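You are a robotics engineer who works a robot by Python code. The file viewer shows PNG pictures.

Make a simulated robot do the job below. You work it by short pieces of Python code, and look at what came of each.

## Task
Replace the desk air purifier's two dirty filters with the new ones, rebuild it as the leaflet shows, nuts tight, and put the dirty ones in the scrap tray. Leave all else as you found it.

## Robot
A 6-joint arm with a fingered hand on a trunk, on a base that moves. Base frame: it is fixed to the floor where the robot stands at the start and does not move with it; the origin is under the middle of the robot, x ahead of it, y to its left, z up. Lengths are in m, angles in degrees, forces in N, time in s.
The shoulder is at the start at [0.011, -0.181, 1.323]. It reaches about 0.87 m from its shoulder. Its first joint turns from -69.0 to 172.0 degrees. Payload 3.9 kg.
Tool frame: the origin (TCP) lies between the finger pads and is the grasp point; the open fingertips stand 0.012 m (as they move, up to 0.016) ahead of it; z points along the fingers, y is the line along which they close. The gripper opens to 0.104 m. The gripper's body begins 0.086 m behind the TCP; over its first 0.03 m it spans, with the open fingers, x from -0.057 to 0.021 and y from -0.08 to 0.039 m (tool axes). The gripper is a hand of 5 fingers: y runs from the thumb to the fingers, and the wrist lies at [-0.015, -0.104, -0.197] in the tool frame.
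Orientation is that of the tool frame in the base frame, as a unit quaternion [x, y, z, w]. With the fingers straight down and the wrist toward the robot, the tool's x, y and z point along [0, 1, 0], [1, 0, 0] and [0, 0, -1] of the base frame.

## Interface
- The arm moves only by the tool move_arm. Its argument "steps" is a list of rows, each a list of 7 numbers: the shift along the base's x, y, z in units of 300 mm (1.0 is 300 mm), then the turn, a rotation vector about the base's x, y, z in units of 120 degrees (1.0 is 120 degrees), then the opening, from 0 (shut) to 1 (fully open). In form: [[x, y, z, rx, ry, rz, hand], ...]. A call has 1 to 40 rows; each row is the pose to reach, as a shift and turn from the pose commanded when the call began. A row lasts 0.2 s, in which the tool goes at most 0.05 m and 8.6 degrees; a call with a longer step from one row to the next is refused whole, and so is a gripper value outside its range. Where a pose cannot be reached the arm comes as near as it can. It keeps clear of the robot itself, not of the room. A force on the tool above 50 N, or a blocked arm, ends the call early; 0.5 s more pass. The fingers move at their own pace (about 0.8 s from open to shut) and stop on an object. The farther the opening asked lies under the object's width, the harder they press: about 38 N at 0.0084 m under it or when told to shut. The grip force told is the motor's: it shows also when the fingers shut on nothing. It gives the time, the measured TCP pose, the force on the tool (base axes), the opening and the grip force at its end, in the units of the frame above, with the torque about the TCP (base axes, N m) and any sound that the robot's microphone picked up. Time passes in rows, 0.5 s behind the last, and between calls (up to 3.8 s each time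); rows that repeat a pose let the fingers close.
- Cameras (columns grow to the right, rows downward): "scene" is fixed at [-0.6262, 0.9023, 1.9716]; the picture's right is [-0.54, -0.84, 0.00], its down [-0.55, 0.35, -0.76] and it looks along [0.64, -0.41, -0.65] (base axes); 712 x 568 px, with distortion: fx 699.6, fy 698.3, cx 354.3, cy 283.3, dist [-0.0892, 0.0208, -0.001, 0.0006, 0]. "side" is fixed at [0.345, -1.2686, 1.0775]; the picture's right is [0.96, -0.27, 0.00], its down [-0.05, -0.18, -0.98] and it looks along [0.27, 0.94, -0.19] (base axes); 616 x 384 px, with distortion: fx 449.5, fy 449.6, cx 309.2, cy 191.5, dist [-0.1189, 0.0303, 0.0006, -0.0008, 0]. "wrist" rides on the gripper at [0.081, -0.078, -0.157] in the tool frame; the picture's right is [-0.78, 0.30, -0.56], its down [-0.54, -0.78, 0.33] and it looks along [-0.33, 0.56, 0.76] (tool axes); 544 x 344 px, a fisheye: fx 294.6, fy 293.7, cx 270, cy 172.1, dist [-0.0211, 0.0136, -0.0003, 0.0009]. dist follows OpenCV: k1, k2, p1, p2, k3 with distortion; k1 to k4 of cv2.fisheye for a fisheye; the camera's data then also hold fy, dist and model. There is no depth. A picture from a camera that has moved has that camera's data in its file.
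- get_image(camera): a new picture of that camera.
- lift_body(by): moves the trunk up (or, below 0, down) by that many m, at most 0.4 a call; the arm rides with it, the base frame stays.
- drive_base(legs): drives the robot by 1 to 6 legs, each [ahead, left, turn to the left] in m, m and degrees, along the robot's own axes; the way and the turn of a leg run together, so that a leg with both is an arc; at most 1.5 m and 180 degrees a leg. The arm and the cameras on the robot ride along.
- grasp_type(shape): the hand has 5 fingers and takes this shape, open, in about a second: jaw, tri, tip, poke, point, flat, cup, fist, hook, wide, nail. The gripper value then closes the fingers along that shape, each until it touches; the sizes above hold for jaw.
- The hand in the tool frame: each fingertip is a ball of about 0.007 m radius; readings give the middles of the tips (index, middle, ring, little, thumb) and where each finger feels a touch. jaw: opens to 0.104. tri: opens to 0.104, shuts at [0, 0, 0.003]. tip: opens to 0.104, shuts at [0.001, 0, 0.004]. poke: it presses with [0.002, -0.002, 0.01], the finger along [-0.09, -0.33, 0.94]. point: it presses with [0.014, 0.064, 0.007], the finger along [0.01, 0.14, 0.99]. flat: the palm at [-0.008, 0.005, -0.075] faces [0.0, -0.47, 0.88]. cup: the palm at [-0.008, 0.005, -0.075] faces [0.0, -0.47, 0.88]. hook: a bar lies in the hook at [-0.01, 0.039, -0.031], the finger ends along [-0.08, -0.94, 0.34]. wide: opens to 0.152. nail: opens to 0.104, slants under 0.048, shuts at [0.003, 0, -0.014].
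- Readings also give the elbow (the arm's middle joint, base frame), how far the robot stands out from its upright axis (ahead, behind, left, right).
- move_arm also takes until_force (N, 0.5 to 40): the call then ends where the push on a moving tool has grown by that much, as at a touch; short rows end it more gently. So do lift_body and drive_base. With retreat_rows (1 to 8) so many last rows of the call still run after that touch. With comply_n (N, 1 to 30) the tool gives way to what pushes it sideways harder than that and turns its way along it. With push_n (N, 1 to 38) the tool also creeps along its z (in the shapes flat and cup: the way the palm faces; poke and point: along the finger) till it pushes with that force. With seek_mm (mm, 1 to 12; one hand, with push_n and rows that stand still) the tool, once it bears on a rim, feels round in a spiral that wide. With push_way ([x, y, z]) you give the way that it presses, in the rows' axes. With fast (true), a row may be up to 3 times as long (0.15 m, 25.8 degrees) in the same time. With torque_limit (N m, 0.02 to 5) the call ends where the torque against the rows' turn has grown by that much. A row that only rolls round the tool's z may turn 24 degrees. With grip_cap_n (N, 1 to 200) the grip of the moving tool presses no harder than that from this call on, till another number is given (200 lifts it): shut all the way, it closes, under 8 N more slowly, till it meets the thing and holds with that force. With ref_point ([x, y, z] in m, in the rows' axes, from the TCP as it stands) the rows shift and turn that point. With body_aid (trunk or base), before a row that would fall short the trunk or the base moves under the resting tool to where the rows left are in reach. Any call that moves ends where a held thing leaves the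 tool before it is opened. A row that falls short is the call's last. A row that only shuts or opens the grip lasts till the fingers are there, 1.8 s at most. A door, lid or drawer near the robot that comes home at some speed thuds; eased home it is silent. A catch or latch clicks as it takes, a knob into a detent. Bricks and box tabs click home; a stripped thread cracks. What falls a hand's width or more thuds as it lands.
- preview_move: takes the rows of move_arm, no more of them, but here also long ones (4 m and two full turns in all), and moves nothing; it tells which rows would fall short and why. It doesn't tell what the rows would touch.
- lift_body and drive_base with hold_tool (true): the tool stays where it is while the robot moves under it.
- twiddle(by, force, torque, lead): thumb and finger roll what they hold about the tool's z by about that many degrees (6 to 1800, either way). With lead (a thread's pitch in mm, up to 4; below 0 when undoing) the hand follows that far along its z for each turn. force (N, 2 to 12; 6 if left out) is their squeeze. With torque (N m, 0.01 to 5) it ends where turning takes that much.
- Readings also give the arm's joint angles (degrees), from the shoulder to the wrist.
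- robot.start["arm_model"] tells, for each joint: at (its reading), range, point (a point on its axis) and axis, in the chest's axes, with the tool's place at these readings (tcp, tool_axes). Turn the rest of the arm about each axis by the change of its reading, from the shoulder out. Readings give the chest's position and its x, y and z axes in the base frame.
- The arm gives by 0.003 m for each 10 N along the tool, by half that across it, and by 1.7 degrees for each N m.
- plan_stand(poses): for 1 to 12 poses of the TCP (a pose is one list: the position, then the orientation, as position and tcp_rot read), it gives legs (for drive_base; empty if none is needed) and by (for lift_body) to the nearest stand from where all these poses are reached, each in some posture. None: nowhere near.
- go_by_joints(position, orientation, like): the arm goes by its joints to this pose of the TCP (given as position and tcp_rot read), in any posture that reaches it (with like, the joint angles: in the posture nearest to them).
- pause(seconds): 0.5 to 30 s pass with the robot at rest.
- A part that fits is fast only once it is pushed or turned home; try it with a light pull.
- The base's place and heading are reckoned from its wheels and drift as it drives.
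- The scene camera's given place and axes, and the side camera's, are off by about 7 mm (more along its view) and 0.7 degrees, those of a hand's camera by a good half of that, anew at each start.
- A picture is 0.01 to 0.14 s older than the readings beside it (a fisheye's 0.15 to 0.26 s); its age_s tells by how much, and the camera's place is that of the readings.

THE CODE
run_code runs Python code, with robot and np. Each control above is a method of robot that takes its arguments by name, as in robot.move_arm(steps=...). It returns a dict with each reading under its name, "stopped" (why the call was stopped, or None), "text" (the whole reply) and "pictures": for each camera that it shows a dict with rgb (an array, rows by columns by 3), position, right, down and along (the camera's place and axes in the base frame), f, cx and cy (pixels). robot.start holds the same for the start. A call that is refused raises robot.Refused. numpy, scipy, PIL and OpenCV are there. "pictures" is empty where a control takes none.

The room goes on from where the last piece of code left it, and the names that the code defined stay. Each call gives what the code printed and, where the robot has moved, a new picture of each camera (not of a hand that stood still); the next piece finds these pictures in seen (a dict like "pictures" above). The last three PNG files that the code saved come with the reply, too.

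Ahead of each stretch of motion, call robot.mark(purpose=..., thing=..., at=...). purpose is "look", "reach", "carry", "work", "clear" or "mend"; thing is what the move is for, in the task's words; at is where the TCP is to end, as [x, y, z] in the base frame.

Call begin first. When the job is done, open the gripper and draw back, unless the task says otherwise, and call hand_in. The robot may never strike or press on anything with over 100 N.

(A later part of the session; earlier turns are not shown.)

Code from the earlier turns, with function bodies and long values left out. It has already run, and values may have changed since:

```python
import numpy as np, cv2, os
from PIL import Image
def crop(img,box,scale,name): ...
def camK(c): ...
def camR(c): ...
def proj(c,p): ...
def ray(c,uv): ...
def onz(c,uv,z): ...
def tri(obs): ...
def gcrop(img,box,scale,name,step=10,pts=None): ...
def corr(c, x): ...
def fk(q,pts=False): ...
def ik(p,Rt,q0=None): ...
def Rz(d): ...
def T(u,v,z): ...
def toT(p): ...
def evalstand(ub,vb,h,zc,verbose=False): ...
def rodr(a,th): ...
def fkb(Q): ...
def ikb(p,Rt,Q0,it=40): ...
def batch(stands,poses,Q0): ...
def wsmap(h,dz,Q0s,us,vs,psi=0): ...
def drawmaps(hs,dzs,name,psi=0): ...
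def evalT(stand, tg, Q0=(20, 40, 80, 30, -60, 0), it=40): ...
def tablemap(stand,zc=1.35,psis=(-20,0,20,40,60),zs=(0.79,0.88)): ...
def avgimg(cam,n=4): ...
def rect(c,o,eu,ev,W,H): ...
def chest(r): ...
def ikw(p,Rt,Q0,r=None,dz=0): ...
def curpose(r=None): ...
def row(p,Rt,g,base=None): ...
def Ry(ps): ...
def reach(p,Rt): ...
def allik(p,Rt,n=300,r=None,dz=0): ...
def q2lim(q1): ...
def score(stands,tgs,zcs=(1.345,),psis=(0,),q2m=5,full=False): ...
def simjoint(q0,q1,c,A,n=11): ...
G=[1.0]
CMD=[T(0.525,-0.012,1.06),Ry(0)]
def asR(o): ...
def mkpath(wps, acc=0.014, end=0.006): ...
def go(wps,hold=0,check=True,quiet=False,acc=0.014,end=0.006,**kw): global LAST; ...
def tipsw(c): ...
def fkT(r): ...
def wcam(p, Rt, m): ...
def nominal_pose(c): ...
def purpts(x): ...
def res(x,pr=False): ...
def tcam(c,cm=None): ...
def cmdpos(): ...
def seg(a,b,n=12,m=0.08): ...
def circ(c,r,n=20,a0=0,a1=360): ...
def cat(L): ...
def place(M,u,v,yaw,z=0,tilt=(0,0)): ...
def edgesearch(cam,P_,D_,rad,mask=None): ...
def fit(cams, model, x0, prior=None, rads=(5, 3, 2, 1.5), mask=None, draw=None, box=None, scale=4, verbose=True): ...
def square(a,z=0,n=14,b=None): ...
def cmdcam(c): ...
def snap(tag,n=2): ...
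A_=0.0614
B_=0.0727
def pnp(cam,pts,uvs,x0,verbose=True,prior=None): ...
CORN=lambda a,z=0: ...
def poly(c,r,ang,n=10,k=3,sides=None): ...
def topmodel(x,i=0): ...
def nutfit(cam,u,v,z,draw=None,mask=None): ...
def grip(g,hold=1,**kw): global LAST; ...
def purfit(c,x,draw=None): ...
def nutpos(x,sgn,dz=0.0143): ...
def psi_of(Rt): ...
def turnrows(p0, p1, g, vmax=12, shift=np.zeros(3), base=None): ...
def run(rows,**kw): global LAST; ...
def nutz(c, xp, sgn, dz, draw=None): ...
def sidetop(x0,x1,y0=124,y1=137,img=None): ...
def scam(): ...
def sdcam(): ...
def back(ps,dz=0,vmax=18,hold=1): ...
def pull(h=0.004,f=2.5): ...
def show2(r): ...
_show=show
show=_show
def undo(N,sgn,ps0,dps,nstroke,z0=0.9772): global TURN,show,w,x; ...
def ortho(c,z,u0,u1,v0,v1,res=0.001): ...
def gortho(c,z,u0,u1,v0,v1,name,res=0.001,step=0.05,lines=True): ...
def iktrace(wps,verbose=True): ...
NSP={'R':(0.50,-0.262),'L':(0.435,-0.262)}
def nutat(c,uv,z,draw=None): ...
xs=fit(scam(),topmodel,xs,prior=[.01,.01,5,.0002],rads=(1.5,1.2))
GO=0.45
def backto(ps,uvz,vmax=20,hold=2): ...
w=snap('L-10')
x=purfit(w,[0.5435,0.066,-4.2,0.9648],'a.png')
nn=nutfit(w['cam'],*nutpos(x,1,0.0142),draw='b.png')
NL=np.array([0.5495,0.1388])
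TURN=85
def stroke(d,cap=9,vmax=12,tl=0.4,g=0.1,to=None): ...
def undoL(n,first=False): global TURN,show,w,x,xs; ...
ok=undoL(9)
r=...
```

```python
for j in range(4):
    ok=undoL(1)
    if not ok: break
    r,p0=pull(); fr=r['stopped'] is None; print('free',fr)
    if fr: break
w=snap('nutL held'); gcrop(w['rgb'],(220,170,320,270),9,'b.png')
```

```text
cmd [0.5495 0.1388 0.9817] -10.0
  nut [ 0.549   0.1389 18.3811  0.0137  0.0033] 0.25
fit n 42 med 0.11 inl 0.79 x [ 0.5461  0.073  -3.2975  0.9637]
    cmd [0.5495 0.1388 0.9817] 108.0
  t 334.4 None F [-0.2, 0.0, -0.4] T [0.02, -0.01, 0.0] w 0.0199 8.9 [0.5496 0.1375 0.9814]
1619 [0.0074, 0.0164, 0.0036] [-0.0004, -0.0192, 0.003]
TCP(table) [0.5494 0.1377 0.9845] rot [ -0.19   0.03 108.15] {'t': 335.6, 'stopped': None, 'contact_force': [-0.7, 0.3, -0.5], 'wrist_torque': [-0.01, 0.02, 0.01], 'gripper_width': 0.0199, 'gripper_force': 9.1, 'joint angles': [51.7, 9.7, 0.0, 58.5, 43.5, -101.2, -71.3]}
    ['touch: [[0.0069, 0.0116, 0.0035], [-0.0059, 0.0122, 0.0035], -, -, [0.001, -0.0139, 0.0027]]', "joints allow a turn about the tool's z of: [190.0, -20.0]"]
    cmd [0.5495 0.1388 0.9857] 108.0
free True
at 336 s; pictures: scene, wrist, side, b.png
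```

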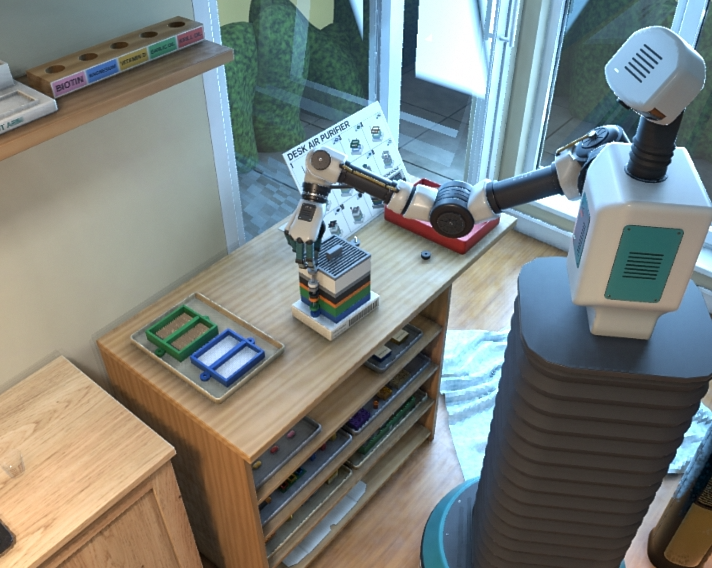

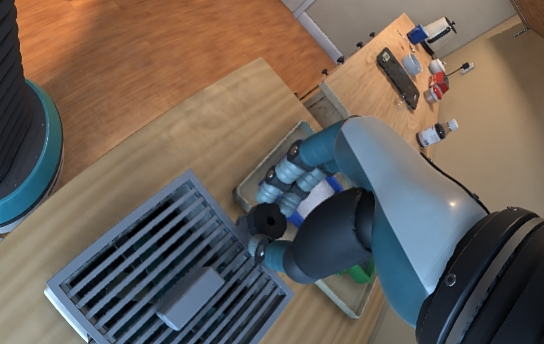

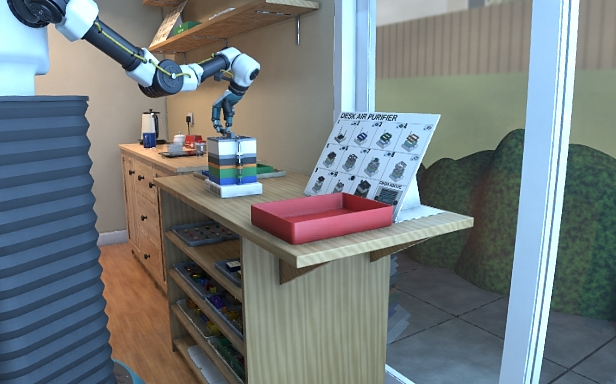

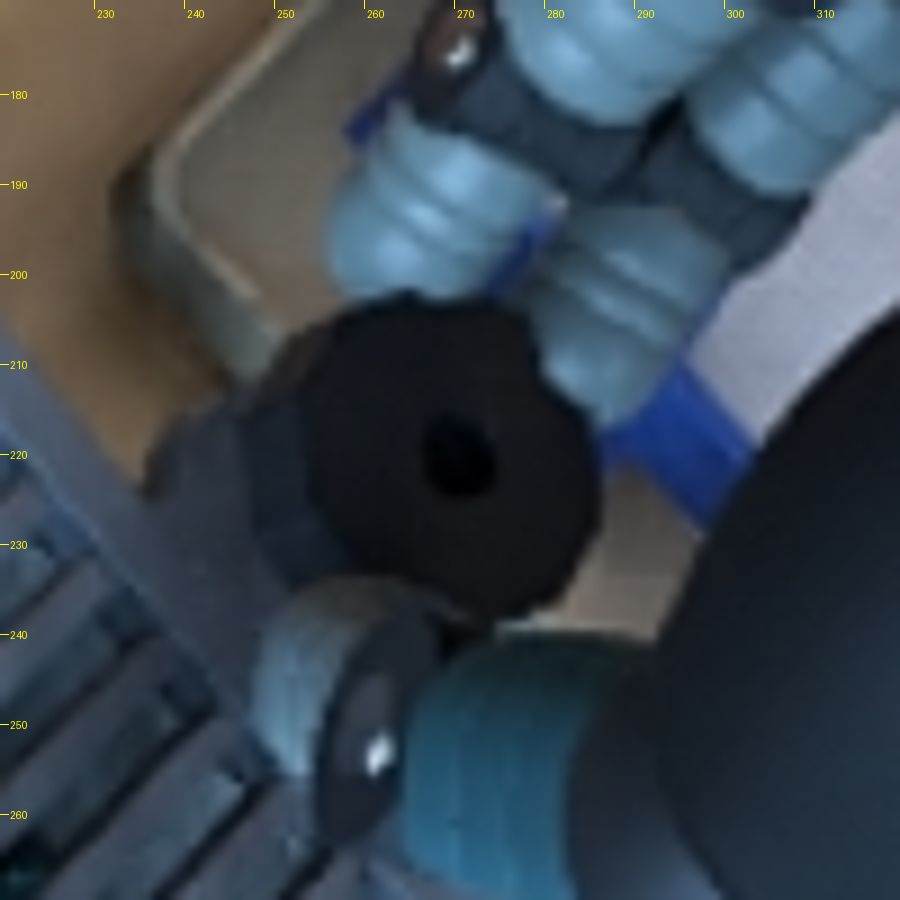

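```python
NSP['L']=(0.44,-0.262)
wps=[((*NL,1.018),108,0.1,0.015,0.012),((0.545,0.0,1.022),55,0.1,0.047,0.05),((0.53,-0.11,0.99),15,0.1,0.047,0.05),((0.49,-0.19,0.88),-10,0.1,0.047,0.05),((*NSP['L'],0.835),-20,0.1,0.04,0.02),((*NSP['L'],0.804),-20,0.1,0.02)]
o_=iktrace(wps); print(o_[:,1].round(3))
assert o_[:,1].min()>0.03
robot.mark(purpose="carry",thing="left thumb nut",at=list(T(*NSP['L'],0.795)))
r=go(wps)
r=go([((*NSP['L'],0.788),-20,0.1,0.003)],until_force=2.0)
ZNUTL=toT(CMD[0])[2]
```

```text
ik: rows 22 max err 0.0000 min s 0.062 max dq 9 q2 10..48
[0.068 0.071 0.08  0.091 0.1   0.105 0.104 0.1   0.094 0.087 0.081 0.075 0.069 0.064 0.062 0.065 0.07  0.073 0.07  0.068 0.082 0.09 ]
TCP(table) [ 0.4394 -0.2615  0.8038] rot [ -0.07   0.09 -20.03] {'t': 341.0, 'stopped': None, 'contact_force': [-0.2, 0.4, -0.6], 'wrist_torque': [0.0, 0.06, -0.01], 'gripper_width': 0.0185, 'gripper_force': 8.7, 'joint angles': [-27.4, 40.6, 0.0, 101.5, -0.8, -57.2, 76.7]}
    ['touch: [[0.0072, 0.0118, 0.003], [-0.005, 0.0123, 0.0035], -, -, [0.0005, -0.0137, 0.0027]]', "joints allow a turn about the tool's z of: [100.0, -50.0]"]
    cmd [ 0.44  -0.262  0.804] rows 22
TCP(table) [ 0.4404 -0.2614  0.7962] rot [ -0.07   0.09 -20.03] {'t': 342.7, 'stopped': "stopped in row 6: the force on the tool changed by as much as was asked; the commanded pose now lies on the row's line, as far along as the tool got", 'contact_force': [-0.6, 0.6, 0.1], 'wrist_torque': [0.02, -0.03, -0.02], 'gripper_width': 0.0172, 'gripper_force': 8.3, 'joint angles': [-26.5, 39.0, 0.0, 99.9, -1.8, -56.2, 75.8]}
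    ['touch: [[0.009, 0.0111, 0.0043], [-0.0059, 0.0116, 0.004], -, -, [0.0027, -0.0143, 0.0023]]', "joints allow a turn about the tool's z of: [110.0, -50.0]", "stopped in row 6: the force on the tool changed by as much as was asked; the commanded pose now lies on the row's line, as far along as the tool got"]
    cmd [ 0.4399 -0.2619  0.7948] rows 6
at 343 s; pictures: scene, wrist, side
```

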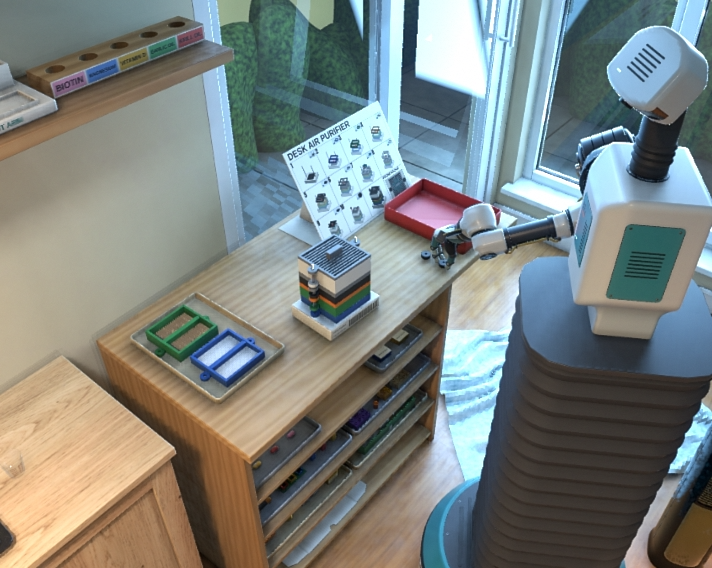

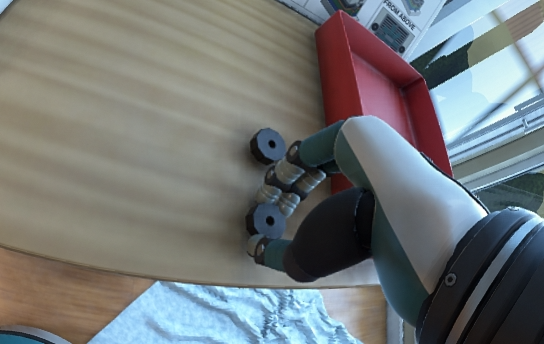

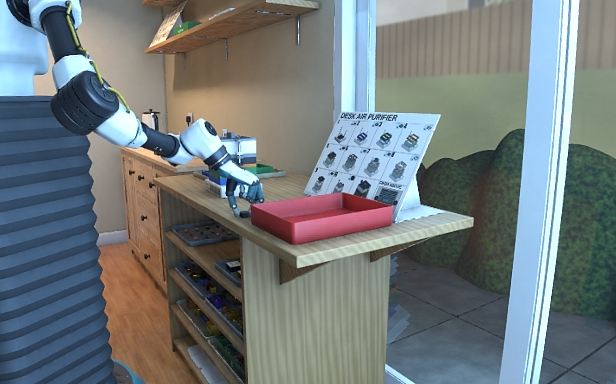

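```python
robot.mark(purpose="clear",thing="left thumb nut",at=list(T(*NSP['L'],0.83)))
r=grip(0.40)
PC=np.array([0.544,0.0665]); PY=-3.7
robot.mark(purpose="reach",thing="grille",at=list(T(*PC,0.977)))
wps=[((*NSP['L'],0.835),-20,0.40,0.03,0.02),((0.49,-0.18,0.89),-12,0.40,0.047,0.05),((0.53,-0.07,1.02),-6,0.38,0.047,0.05),((0.544,0.04,1.02),PY,0.35,0.045,0.025),((*PC,1.0),PY,0.35,0.02)]
o_=iktrace(wps); assert o_[:,1].min()>0.03
r=go(wps,hold=2,end=0.004); print(r['fingertips'])
w=snap('above grille'); x=purfit(w,[*PC,PY,0.965],'a.png')
gcrop(w['rgb'],(170,130,380,344),5,'b.png')
```

```text
TCP(table) [ 0.4404 -0.2611  0.7958] rot [ -0.07   0.09 -20.03] {'t': 344.2, 'stopped': None, 'contact_force': [0.4, 0.2, -0.1], 'wrist_torque': [0.04, 0.02, -0.01], 'gripper_width': 0.0413, 'gripper_force': 0.1, 'joint angles': [-26.4, 38.9, 0.0, 99.7, -1.8, -56.2, 75.6]}
    ['mean force: [0.0, -0.03, 0.02]', "joints allow a turn about the tool's z of: [110.0, -50.0]"]
   tips [[0.009, 0.0278, 0.0036], [-0.0077, 0.0276, 0.0039], [-0.0242, -0.0064, -0.0566], [-0.0376, -0.0084, -0.0625], [-0.0004, -0.0294, 0.003]]
ik: rows 13 max err 0.0000 min s 0.072 max dq 9 q2 -2..46
TCP(table) [0.5445 0.0649 1.0004] rot [-0.09  0.51 -3.54] {'t': 348.0, 'stopped': None, 'contact_force': [-0.3, -1.0, -0.2], 'wrist_torque': [-0.03, -0.03, 0.04], 'gripper_width': 0.0358, 'gripper_force': 0.1, 'joint angles': [29.4, -2.1, 0.0, 92.1, -22.4, -90.1, 29.4]}
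    ['mean force: [-0.18, 0.01, 0.03]', "joints allow a turn about the tool's z of: [70.0, -130.0]"]
    cmd [0.544  0.0665 1.    ] rows 15
[[0.0088, 0.0257, 0.0045], [-0.0083, 0.0246, 0.0043], [-0.0248, -0.0071, -0.056], [-0.0367, -0.0077, -0.0615], [-0.0004, -0.0259, 0.0029]]
fit n 42 med 0.11 inl 0.93 x [ 0.5439  0.0673 -3.8665  0.9652]
at 348 s; pictures: scene, wrist, side, a.png, b.png
```

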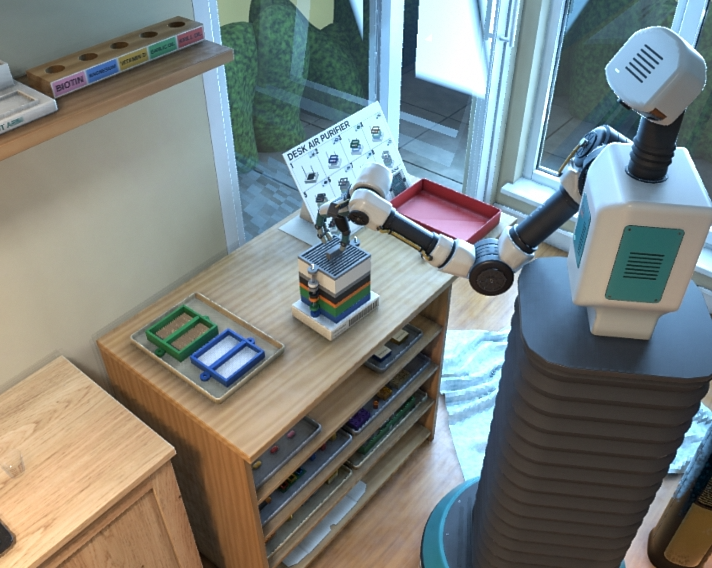

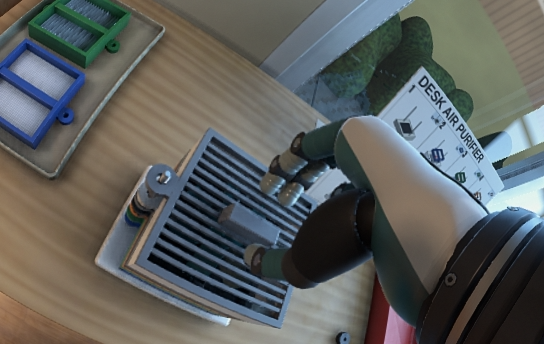

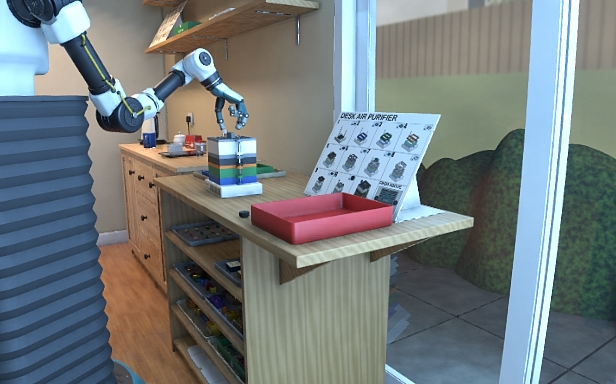

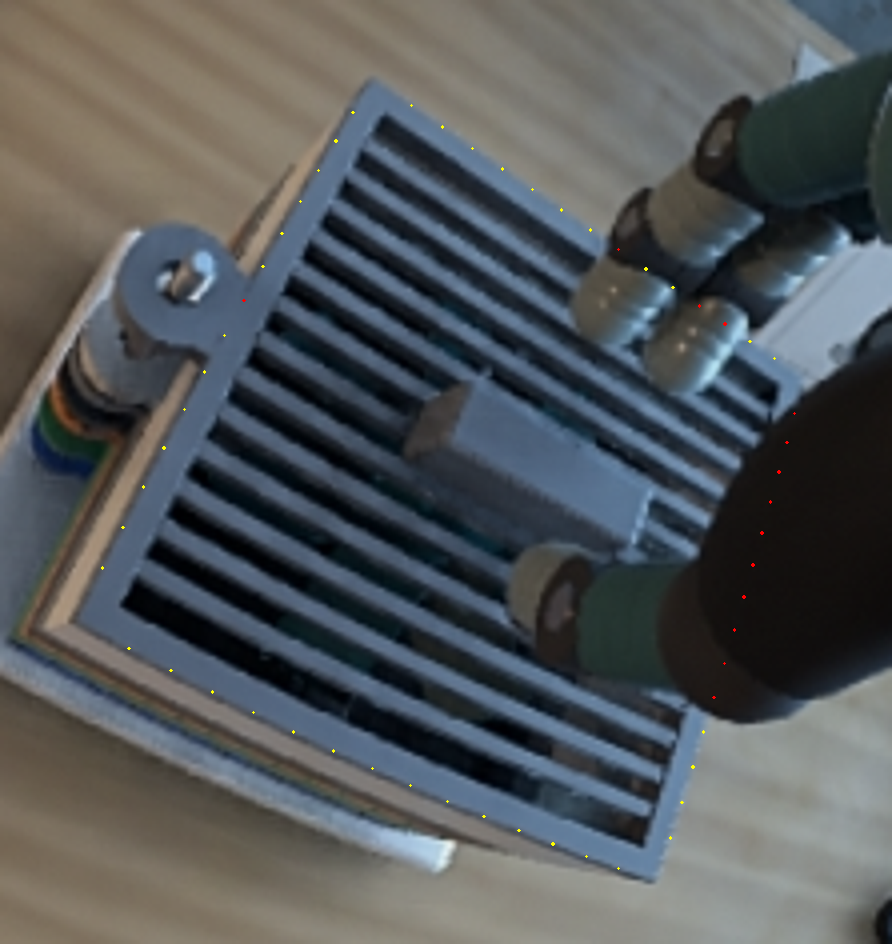

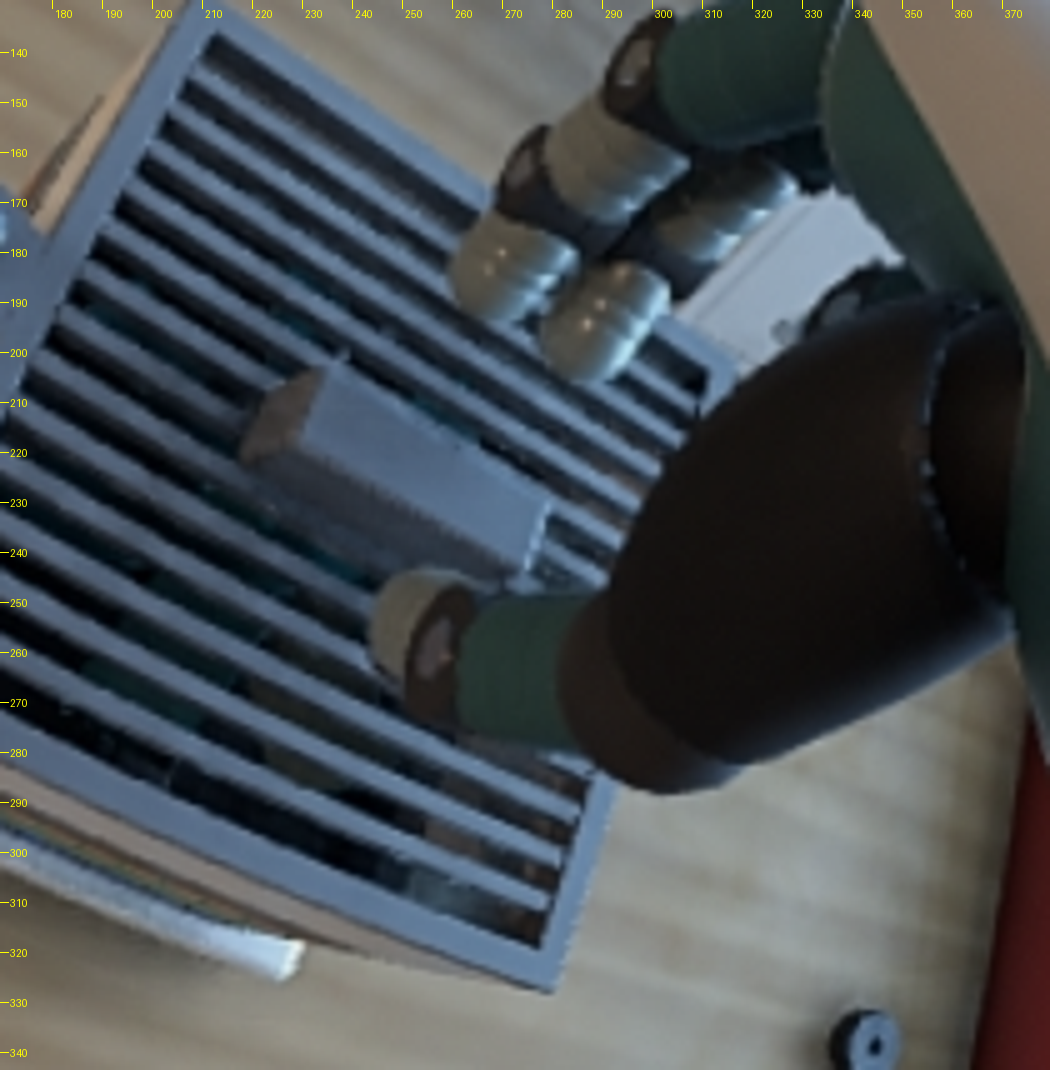

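```python
PC=np.array([0.5443,0.0673]); PY=-3.85
r=go([((*PC,0.9778),PY,0.28,0.012)],end=0.004)
r=grip(0.0,hold=3,grip_cap_n=14)
w=snap('grille gripped'); xg=purfit(w,x); REC={'grille':{'grip':w,'x':xg}}
robot.mark(purpose="carry",thing="grille",at=list(T(0.615,-0.24,0.80)))
r=go([((*PC,1.008),PY,0.0,0.008)],until_force=6,hold=1)
w=snap('grille lifted')
def topmodel6(x,i=0): return place(cat([square(A_),circ((0,B_,0),0.0042,10)]),x[0],x[1],x[2],x[3],x[4:6])
x6=fit(w['cam'],topmodel6,list(xg+[0,0,0,0.030])+[0,0],rads=(3,2,1.2),prior=[.01,.01,5,.01,3,3],draw='a.png')
```

```text
TCP(table) [0.5441 0.0661 0.977 ] rot [-0.09  0.51 -3.54] {'t': 349.0, 'stopped': None, 'contact_force': [0.2, -0.8, 0.1], 'wrist_torque': [-0.02, 0.03, 0.0], 'gripper_width': 0.0321, 'gripper_force': 0.1, 'joint angles': [27.7, -2.3, 0.0, 90.3, -22.6, -86.9, 30.7]}
    ["joints allow a turn about the tool's z of: [100.0, -150.0]"]
    cmd [0.5443 0.0673 0.9778] rows 3
TCP(table) [0.5458 0.0671 0.9785] rot [-0.02  0.41 -3.54] {'t': 350.8, 'stopped': None, 'contact_force': [3.1, -0.2, 0.0], 'wrist_torque': [0.05, -0.05, -0.02], 'gripper_width': 0.0069, 'gripper_force': 14.0, 'joint angles': [27.7, -2.3, 0.0, 90.4, -22.7, -86.8, 30.7]}
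    ['mean force: [1.26, -0.18, 0.27]', 'touch: [[0.0092, 0.0071, 0.0049], [-0.009, 0.0065, 0.0033], -, -, [-0.0003, -0.0066, 0.0031]]', "joints allow a turn about the tool's z of: [100.0, -150.0]"]
   tips [[0.0081, 0.0109, 0.0046], [-0.0085, 0.0114, 0.004], [-0.025, -0.0064, -0.0613], [-0.0364, -0.0072, -0.0668], [0.0008, -0.012, 0.0033]]
fit n 45 med 0.1 inl 0.84 x [ 0.5432  0.0673 -3.6597  0.9651]
TCP(table) [0.544  0.0664 1.0081] rot [-0.02  0.41 -3.54] {'t': 352.4, 'stopped': None, 'contact_force': [0.2, -0.3, -0.1], 'wrist_torque': [0.02, -0.01, -0.05], 'gripper_width': 0.0073, 'gripper_force': 14.0, 'joint angles': [30.2, -2.3, 0.0, 92.6, -22.6, -91.3, 29.0]}
    ['touch: [[0.0086, 0.006, 0.0048], [-0.0083, 0.0063, 0.0043], -, -, [-0.0002, -0.0077, 0.0031]]', "joints allow a turn about the tool's z of: [70.0, -120.0]"]
    cmd [0.5443 0.0673 1.008 ] rows 5
fit n 50 med 0.17 inl 0.76 x [ 0.5419  0.0684 -2.429   0.993   0.2698 -0.7768]
at 352 s; pictures: scene, wrist, side, a.png
```

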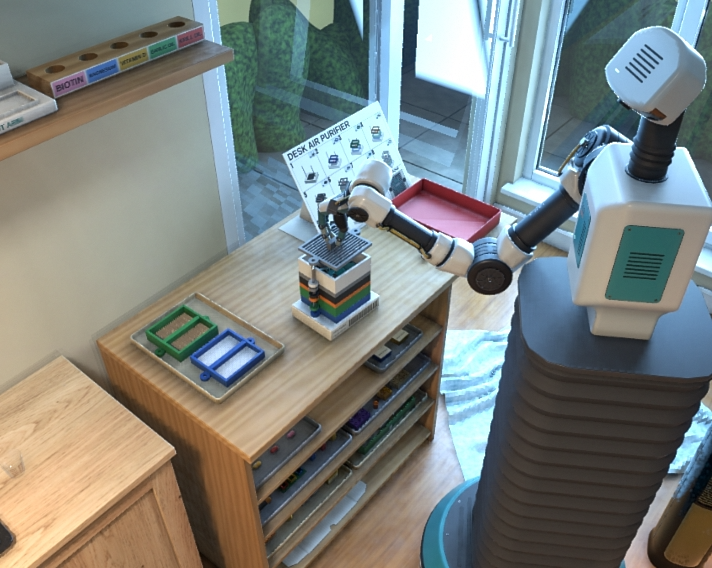

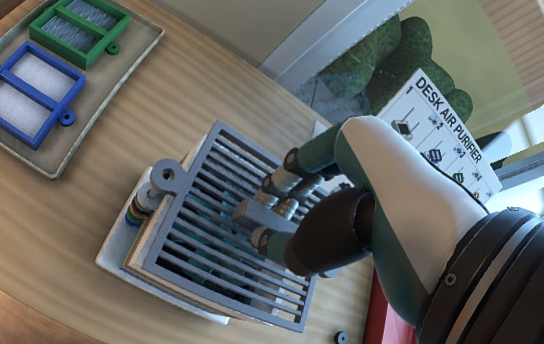

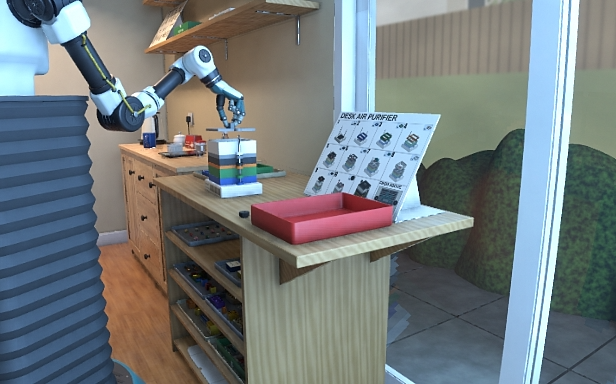

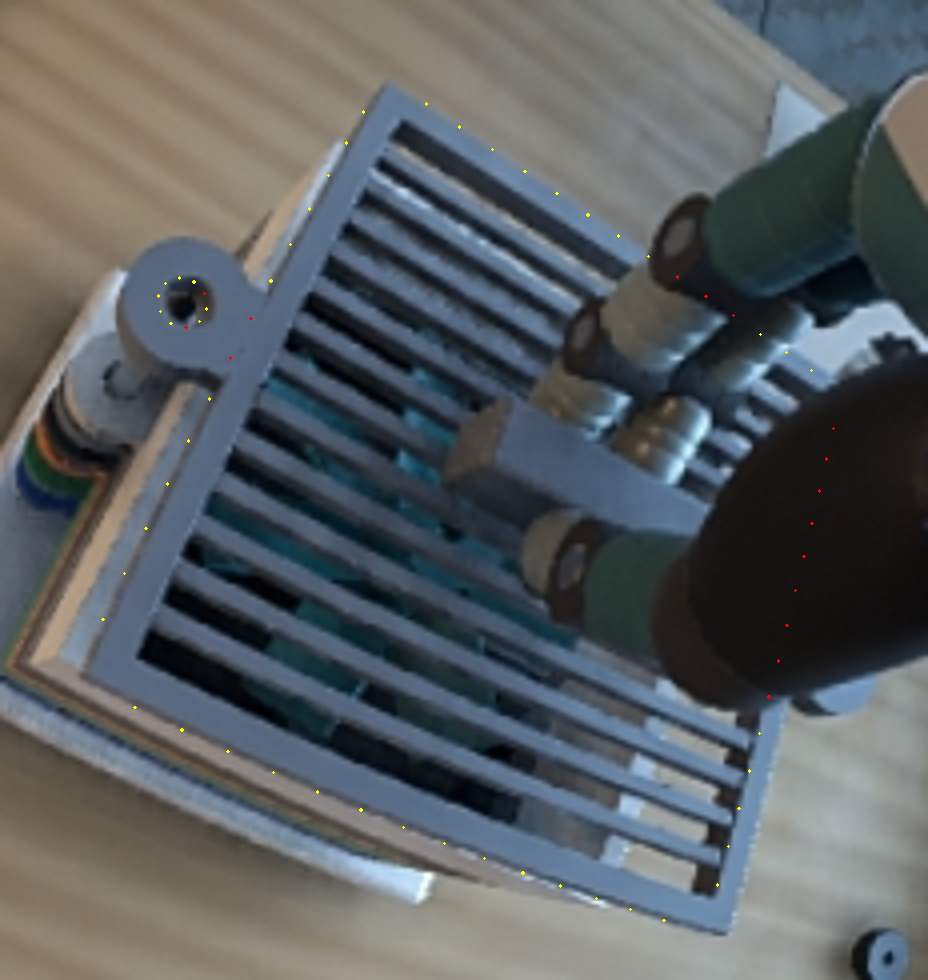

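```python
SPOT={'grille':(0.615,-0.24)}
S3=SPOT['grille']
wps=[((0.55,0.03,1.014),PY,0.0,0.04,0.02),((0.585,-0.15,1.01),-2,0.0,0.047,0.05),((*S3,0.88),0,0.0,0.047,0.04),((*S3,0.812),0,0.0,0.03)]
o_=iktrace(wps); assert o_[:,1].min()>0.03
r=go(wps)
r=go([((*S3,0.792),0,0.0,0.003)],until_force=2.5)
REC['grille']['down']=(toT(CMD[0]),0)
```

```text
ik: rows 12 max err 0.0000 min s 0.077 max dq 10 q2 0..45
TCP(table) [ 0.6155 -0.2393  0.8126] rot [-0.14  0.19  0.06] {'t': 355.1, 'stopped': None, 'contact_force': [0.2, 0.4, -0.2], 'wrist_torque': [-0.02, 0.01, 0.01], 'gripper_width': 0.007, 'gripper_force': 14.5, 'joint angles': [10.6, 36.5, 0.0, 66.5, 21.4, -46.8, 24.6]}
    ['touch: [[0.0094, 0.007, 0.0053], [-0.009, 0.0062, 0.0033], -, -, [0.0005, -0.009, 0.003]]', "joints allow a turn about the tool's z of: [80.0, -50.0]"]
    cmd [ 0.615 -0.24   0.812] rows 12
TCP(table) [ 0.6142 -0.2394  0.8035] rot [-0.04  0.25  0.06] {'t': 356.6, 'stopped': "stopped in row 5: the force on the tool changed by as much as was asked; the commanded pose now lies on the row's line, as far along as the tool got", 'contact_force': [-0.3, 0.1, 1.7], 'wrist_torque': [0.01, -0.03, -0.01], 'gripper_width': 0.0062, 'gripper_force': 14.4, 'joint angles': [11.1, 35.9, 0.0, 64.5, 21.3, -45.3, 23.9]}
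    ['touch: [[0.0089, 0.0062, 0.0049], [-0.0088, 0.0054, 0.0033], -, -, [-0.0006, -0.0071, 0.0033]]', "joints allow a turn about the tool's z of: [80.0, -50.0]", "stopped in row 5: the force on the tool changed by as much as was asked; the commanded pose now lies on the row's line, as far along as the tool got"]
    cmd [ 0.6149 -0.24    0.8036] rows 7
at 357 s; pictures: scene, wrist, side
```

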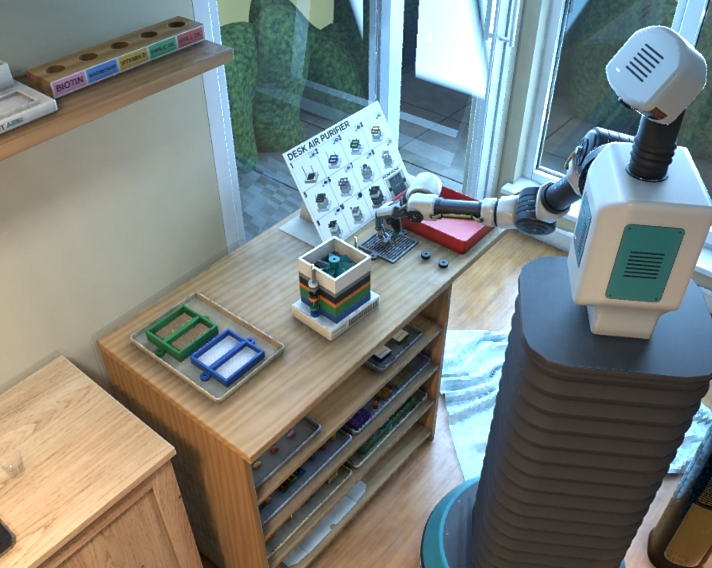

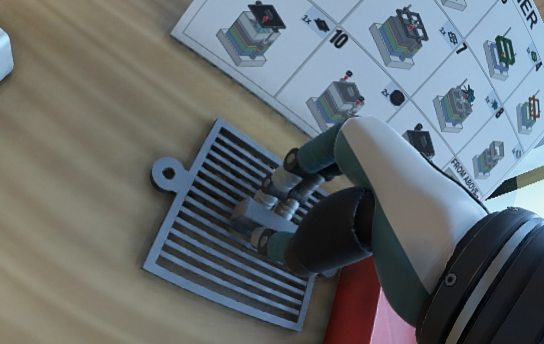

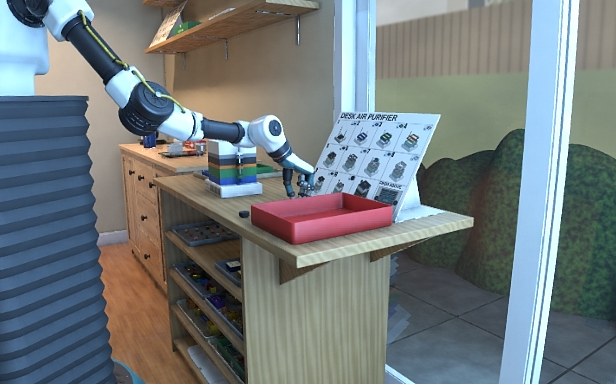

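```python
robot.mark(purpose="clear",thing="grille",at=list(T(*S3,0.84)))
r=grip(0.3)
w=snap('grille down'); xg=fit(w['cam'],topmodel,[0.6135,-0.2395,1.2,0.79],rads=(3,2,1.2),draw='a.png'); REC['grille']['xdown']=xg
LFc=np.array([T(0.8727,-0.102,1.0448),T(0.8773,-0.5225,1.046),T(0.727,-0.104,0.785)])
Image.fromarray(rect(w['cam'],LFc[0],LFc[1]-LFc[0],LFc[2]-LFc[0],1400,1000)).save('b.png')
robot.mark(purpose="reach",thing="white shroud",at=list(T(*PC,0.94)))
wps=[((*S3,0.85),0,0.3,0.03,0.02),((0.59,-0.17,0.94),-2,0.6,0.047,0.05),((0.56,-0.08,1.025),PY,1.0,0.047,0.05),((0.546,0.04,1.02),PY,1.0,0.045,0.025),((*PC,1.005),PY,1.0,0.02)]
o_=iktrace(wps); assert o_[:,1].min()>0.03
r=go(wps,end=0.004)
r=robot.grasp_type(shape='wide'); LAST=r; G[0]=1.0; show(r); print(r['fingertips'])
w=snap('above shroud')
gcrop(w['rgb'],(80,100,340,344),4.4,'c.png')
```

```text
TCP(table) [ 0.614  -0.2393  0.8032] rot [-0.14  0.19  0.06] {'t': 358.2, 'stopped': None, 'contact_force': [-0.4, 0.4, 0.5], 'wrist_torque': [0.02, 0.01, 0.02], 'gripper_width': 0.0317, 'gripper_force': 0.1, 'joint angles': [11.1, 35.9, 0.0, 64.5, 21.2, -45.3, 23.8]}
    ['mean force: [0.18, -0.03, 0.35]', "joints allow a turn about the tool's z of: [80.0, -50.0]"]
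   tips [[0.009, 0.0234, 0.0046], [-0.0086, 0.0242, 0.0036], [-0.0248, -0.0066, -0.0565], [-0.0362, -0.0074, -0.0619], [0.0001, -0.0236, 0.0033]]
fit n 42 med 0.09 inl 0.9 x [ 0.6129 -0.2397  1.1943  0.7911]
ik: rows 12 max err 0.0000 min s 0.081 max dq 9 q2 -2..41
TCP(table) [0.5441 0.0682 1.0037] rot [-0.18  0.44 -3.79] {'t': 361.0, 'stopped': None, 'contact_force': [0.2, -0.1, -0.3], 'wrist_torque': [0.03, 0.0, 0.03], 'gripper_width': 0.0953, 'gripper_force': 0.1, 'joint angles': [30.1, -2.7, 0.0, 92.1, -23.1, -90.7, 29.3]}
    ["joints allow a turn about the tool's z of: [70.0, -130.0]"]
    cmd [0.5443 0.0673 1.005 ] rows 12
TCP(table) [0.5443 0.0679 1.0038] rot [-0.09  0.51 -3.63] {'t': 362.0, 'stopped': None, 'contact_force': [0.4, -1.1, -0.7], 'wrist_torque': [-0.02, -0.04, 0.0], 'gripper_width': 0.1498, 'gripper_force': 0.1, 'joint angles': [30.0, -2.6, 0.0, 92.2, -23.0, -90.7, 29.2]}
[[0.0062, 0.0816, -0.0145], [-0.0117, 0.0822, -0.0122], [-0.0279, 0.0743, -0.0129], [-0.0463, 0.0678, -0.0272], [-0.0009, -0.0836, -0.0137]]
at 362 s; pictures: scene, wrist, side, a.png, b.png, c.png
```

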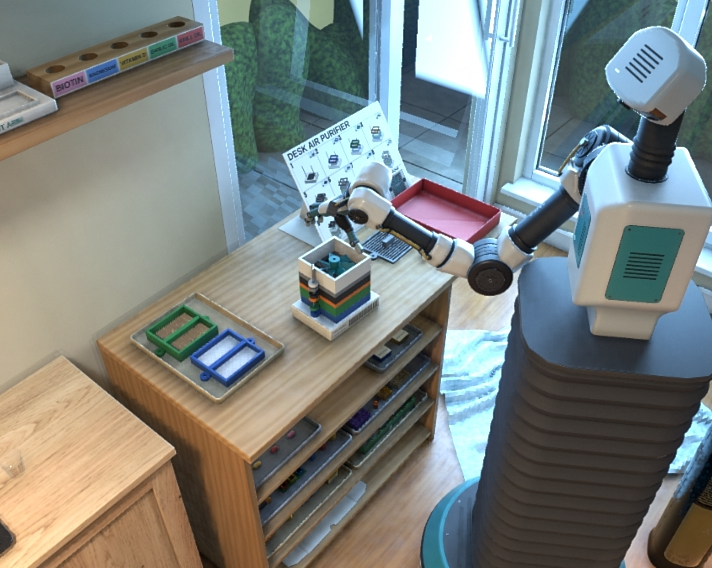

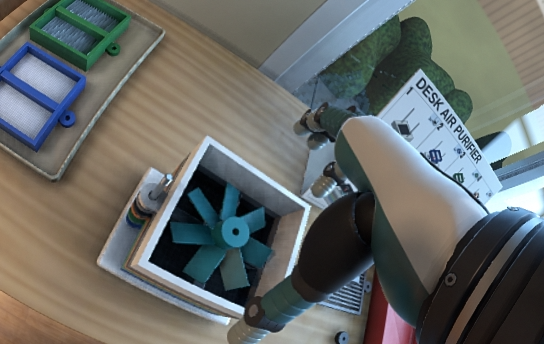

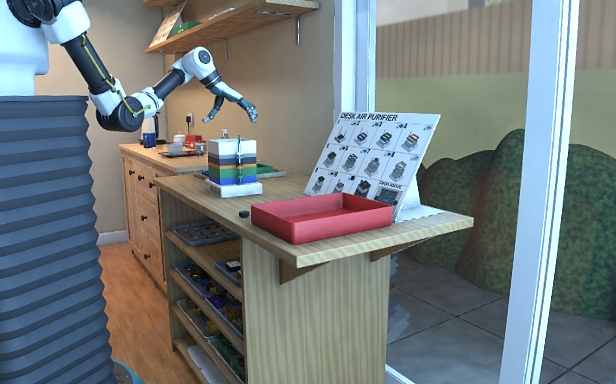

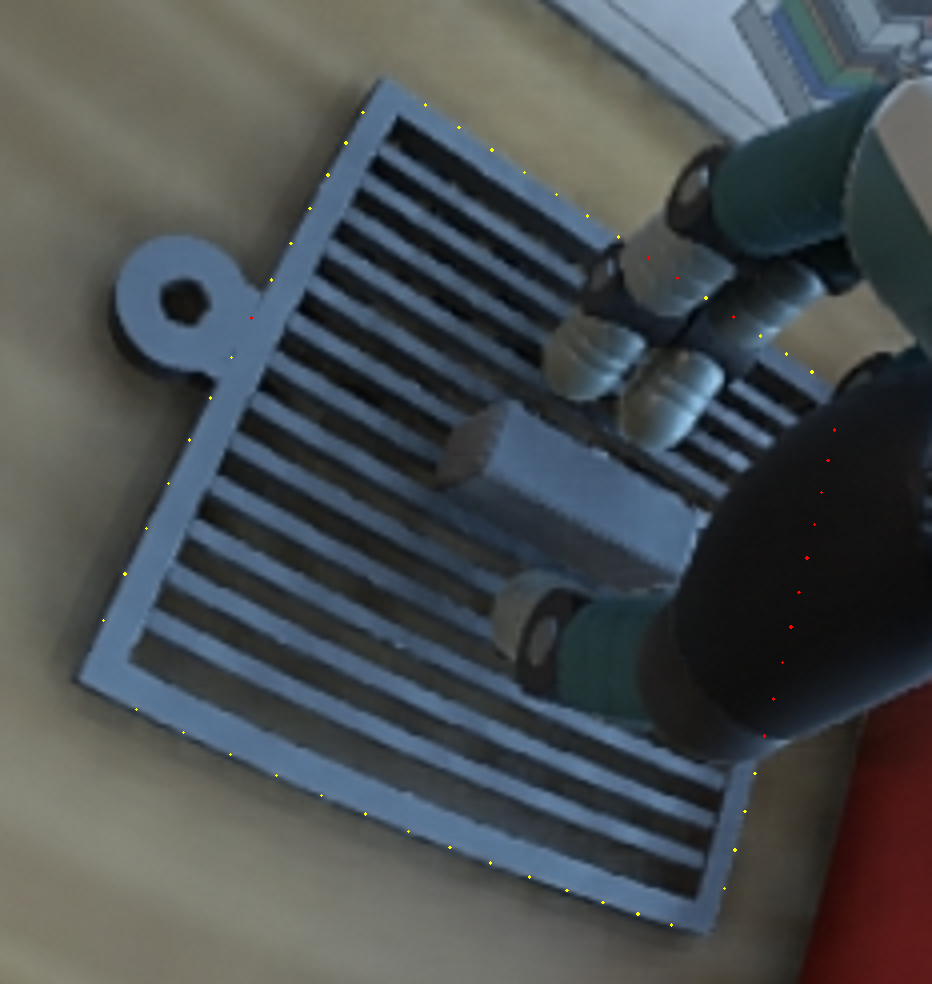

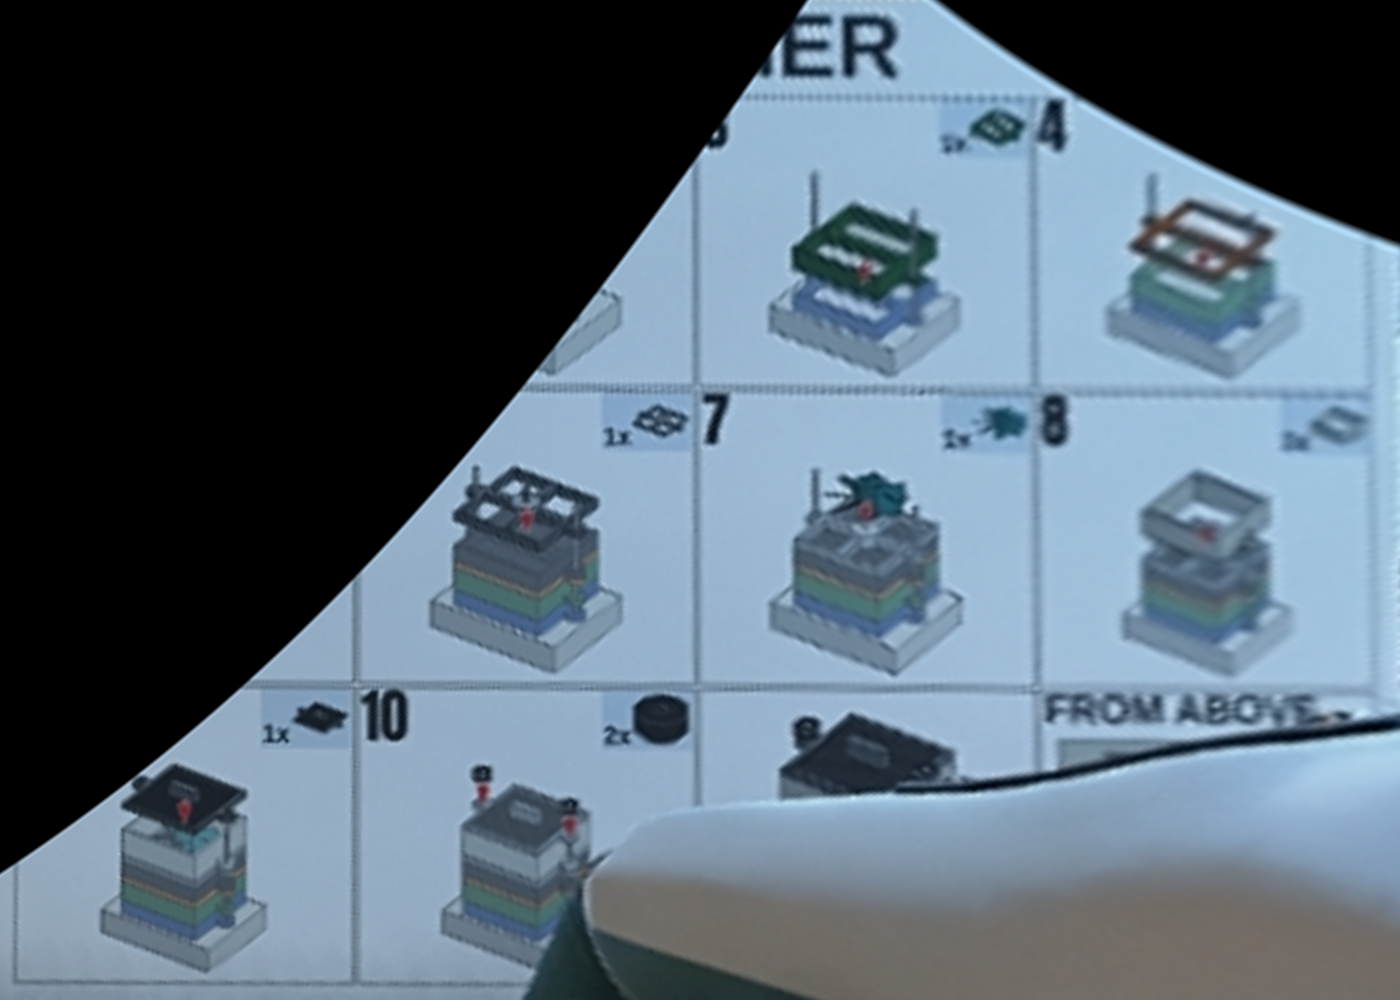

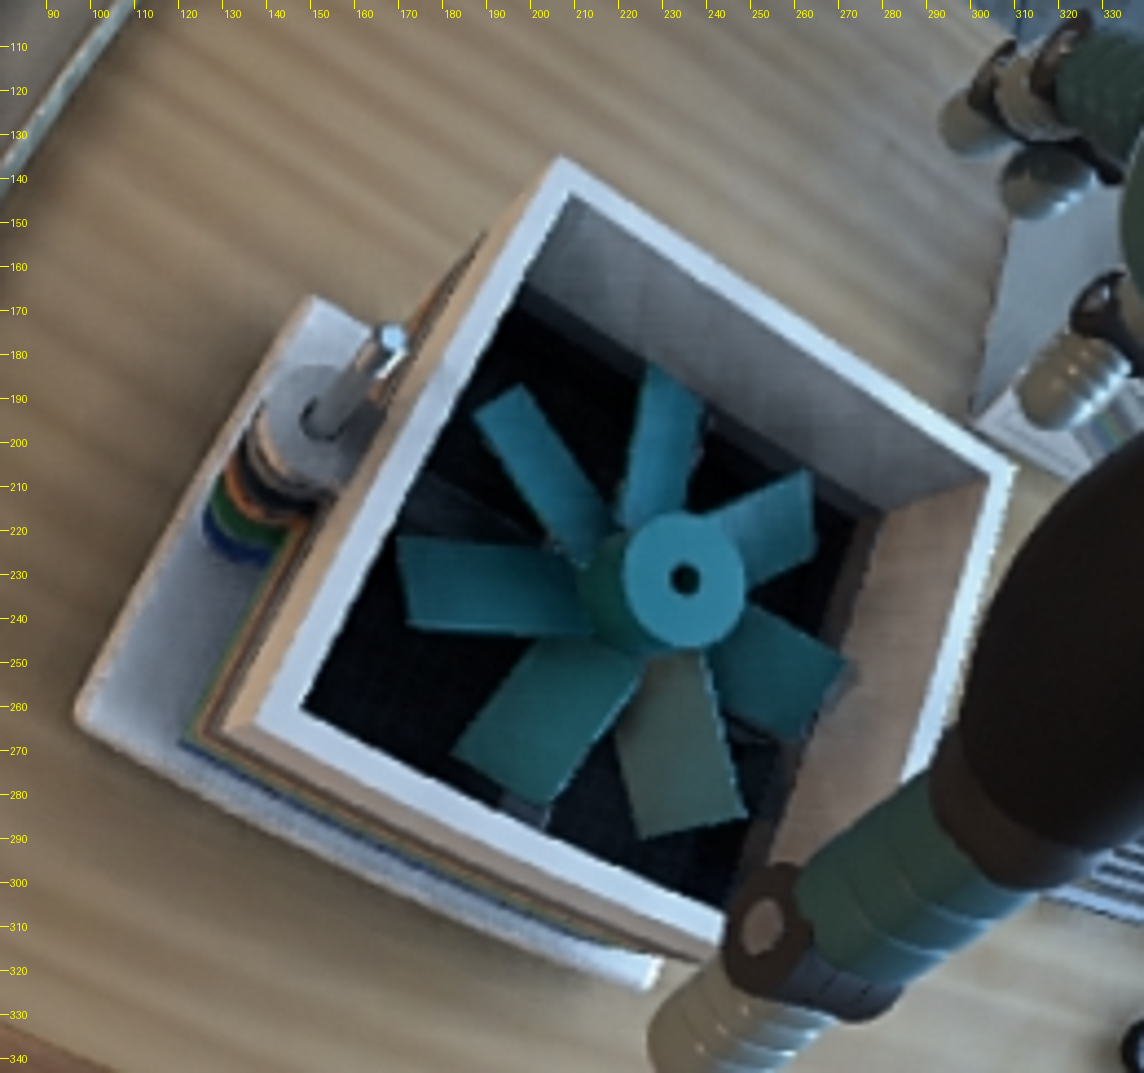

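```python
AI=0.0555
def frame_model(x,i=0): return place(cat([square(A_),square(x[4])]),x[0],x[1],x[2],x[3])
x=fit(w['cam'],frame_model,[*PC,PY,0.9585,0.0555],rads=(3,2,1.2),draw='a.png')
REC['shroud']={'x0':x}
wA=w
r=go([((*PC,0.958),PY,0.9,0.02)],hold=2,end=0.004); print(r['fingertips'])
w=snap('shroud near')
x=fit(w['cam'],frame_model,x,rads=(3,2,1.2),draw='b.png')
s_=avgimg('side',2); gcrop(s_['rgb'],(195,100,275,180),11,'c.png',step=5)
```

```text
fit n 101 med 0.11 inl 0.93 x [ 0.545   0.0656 -3.8911  0.9576  0.0555]
TCP(table) [0.5447 0.0678 0.9579] rot [-0.2   0.28 -3.63] {'t': 363.8, 'stopped': None, 'contact_force': [-0.7, 0.1, 0.1], 'wrist_torque': [-0.01, 0.0, -0.07], 'gripper_width': 0.1345, 'gripper_force': 0.1, 'joint angles': [26.3, -2.3, 0.0, 88.6, -22.8, -83.8, 32.0]}
    ['mean force: [0.06, -0.03, -0.27]', "joints allow a turn about the tool's z of: [100.0, -140.0]"]
    cmd [0.5443 0.0673 0.958 ] rows 6
[[0.006, 0.0705, -0.0063], [-0.0105, 0.0729, -0.0061], [-0.0271, 0.0757, -0.0108], [-0.0448, 0.0721, -0.0303], [-0.0001, -0.067, -0.0037]]
fit n 85 med 0.11 inl 0.94 x [ 0.5448  0.0664 -3.9733  0.9566  0.0556]
at 364 s; pictures: scene, wrist, side, a.png, b.png, c.png
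```

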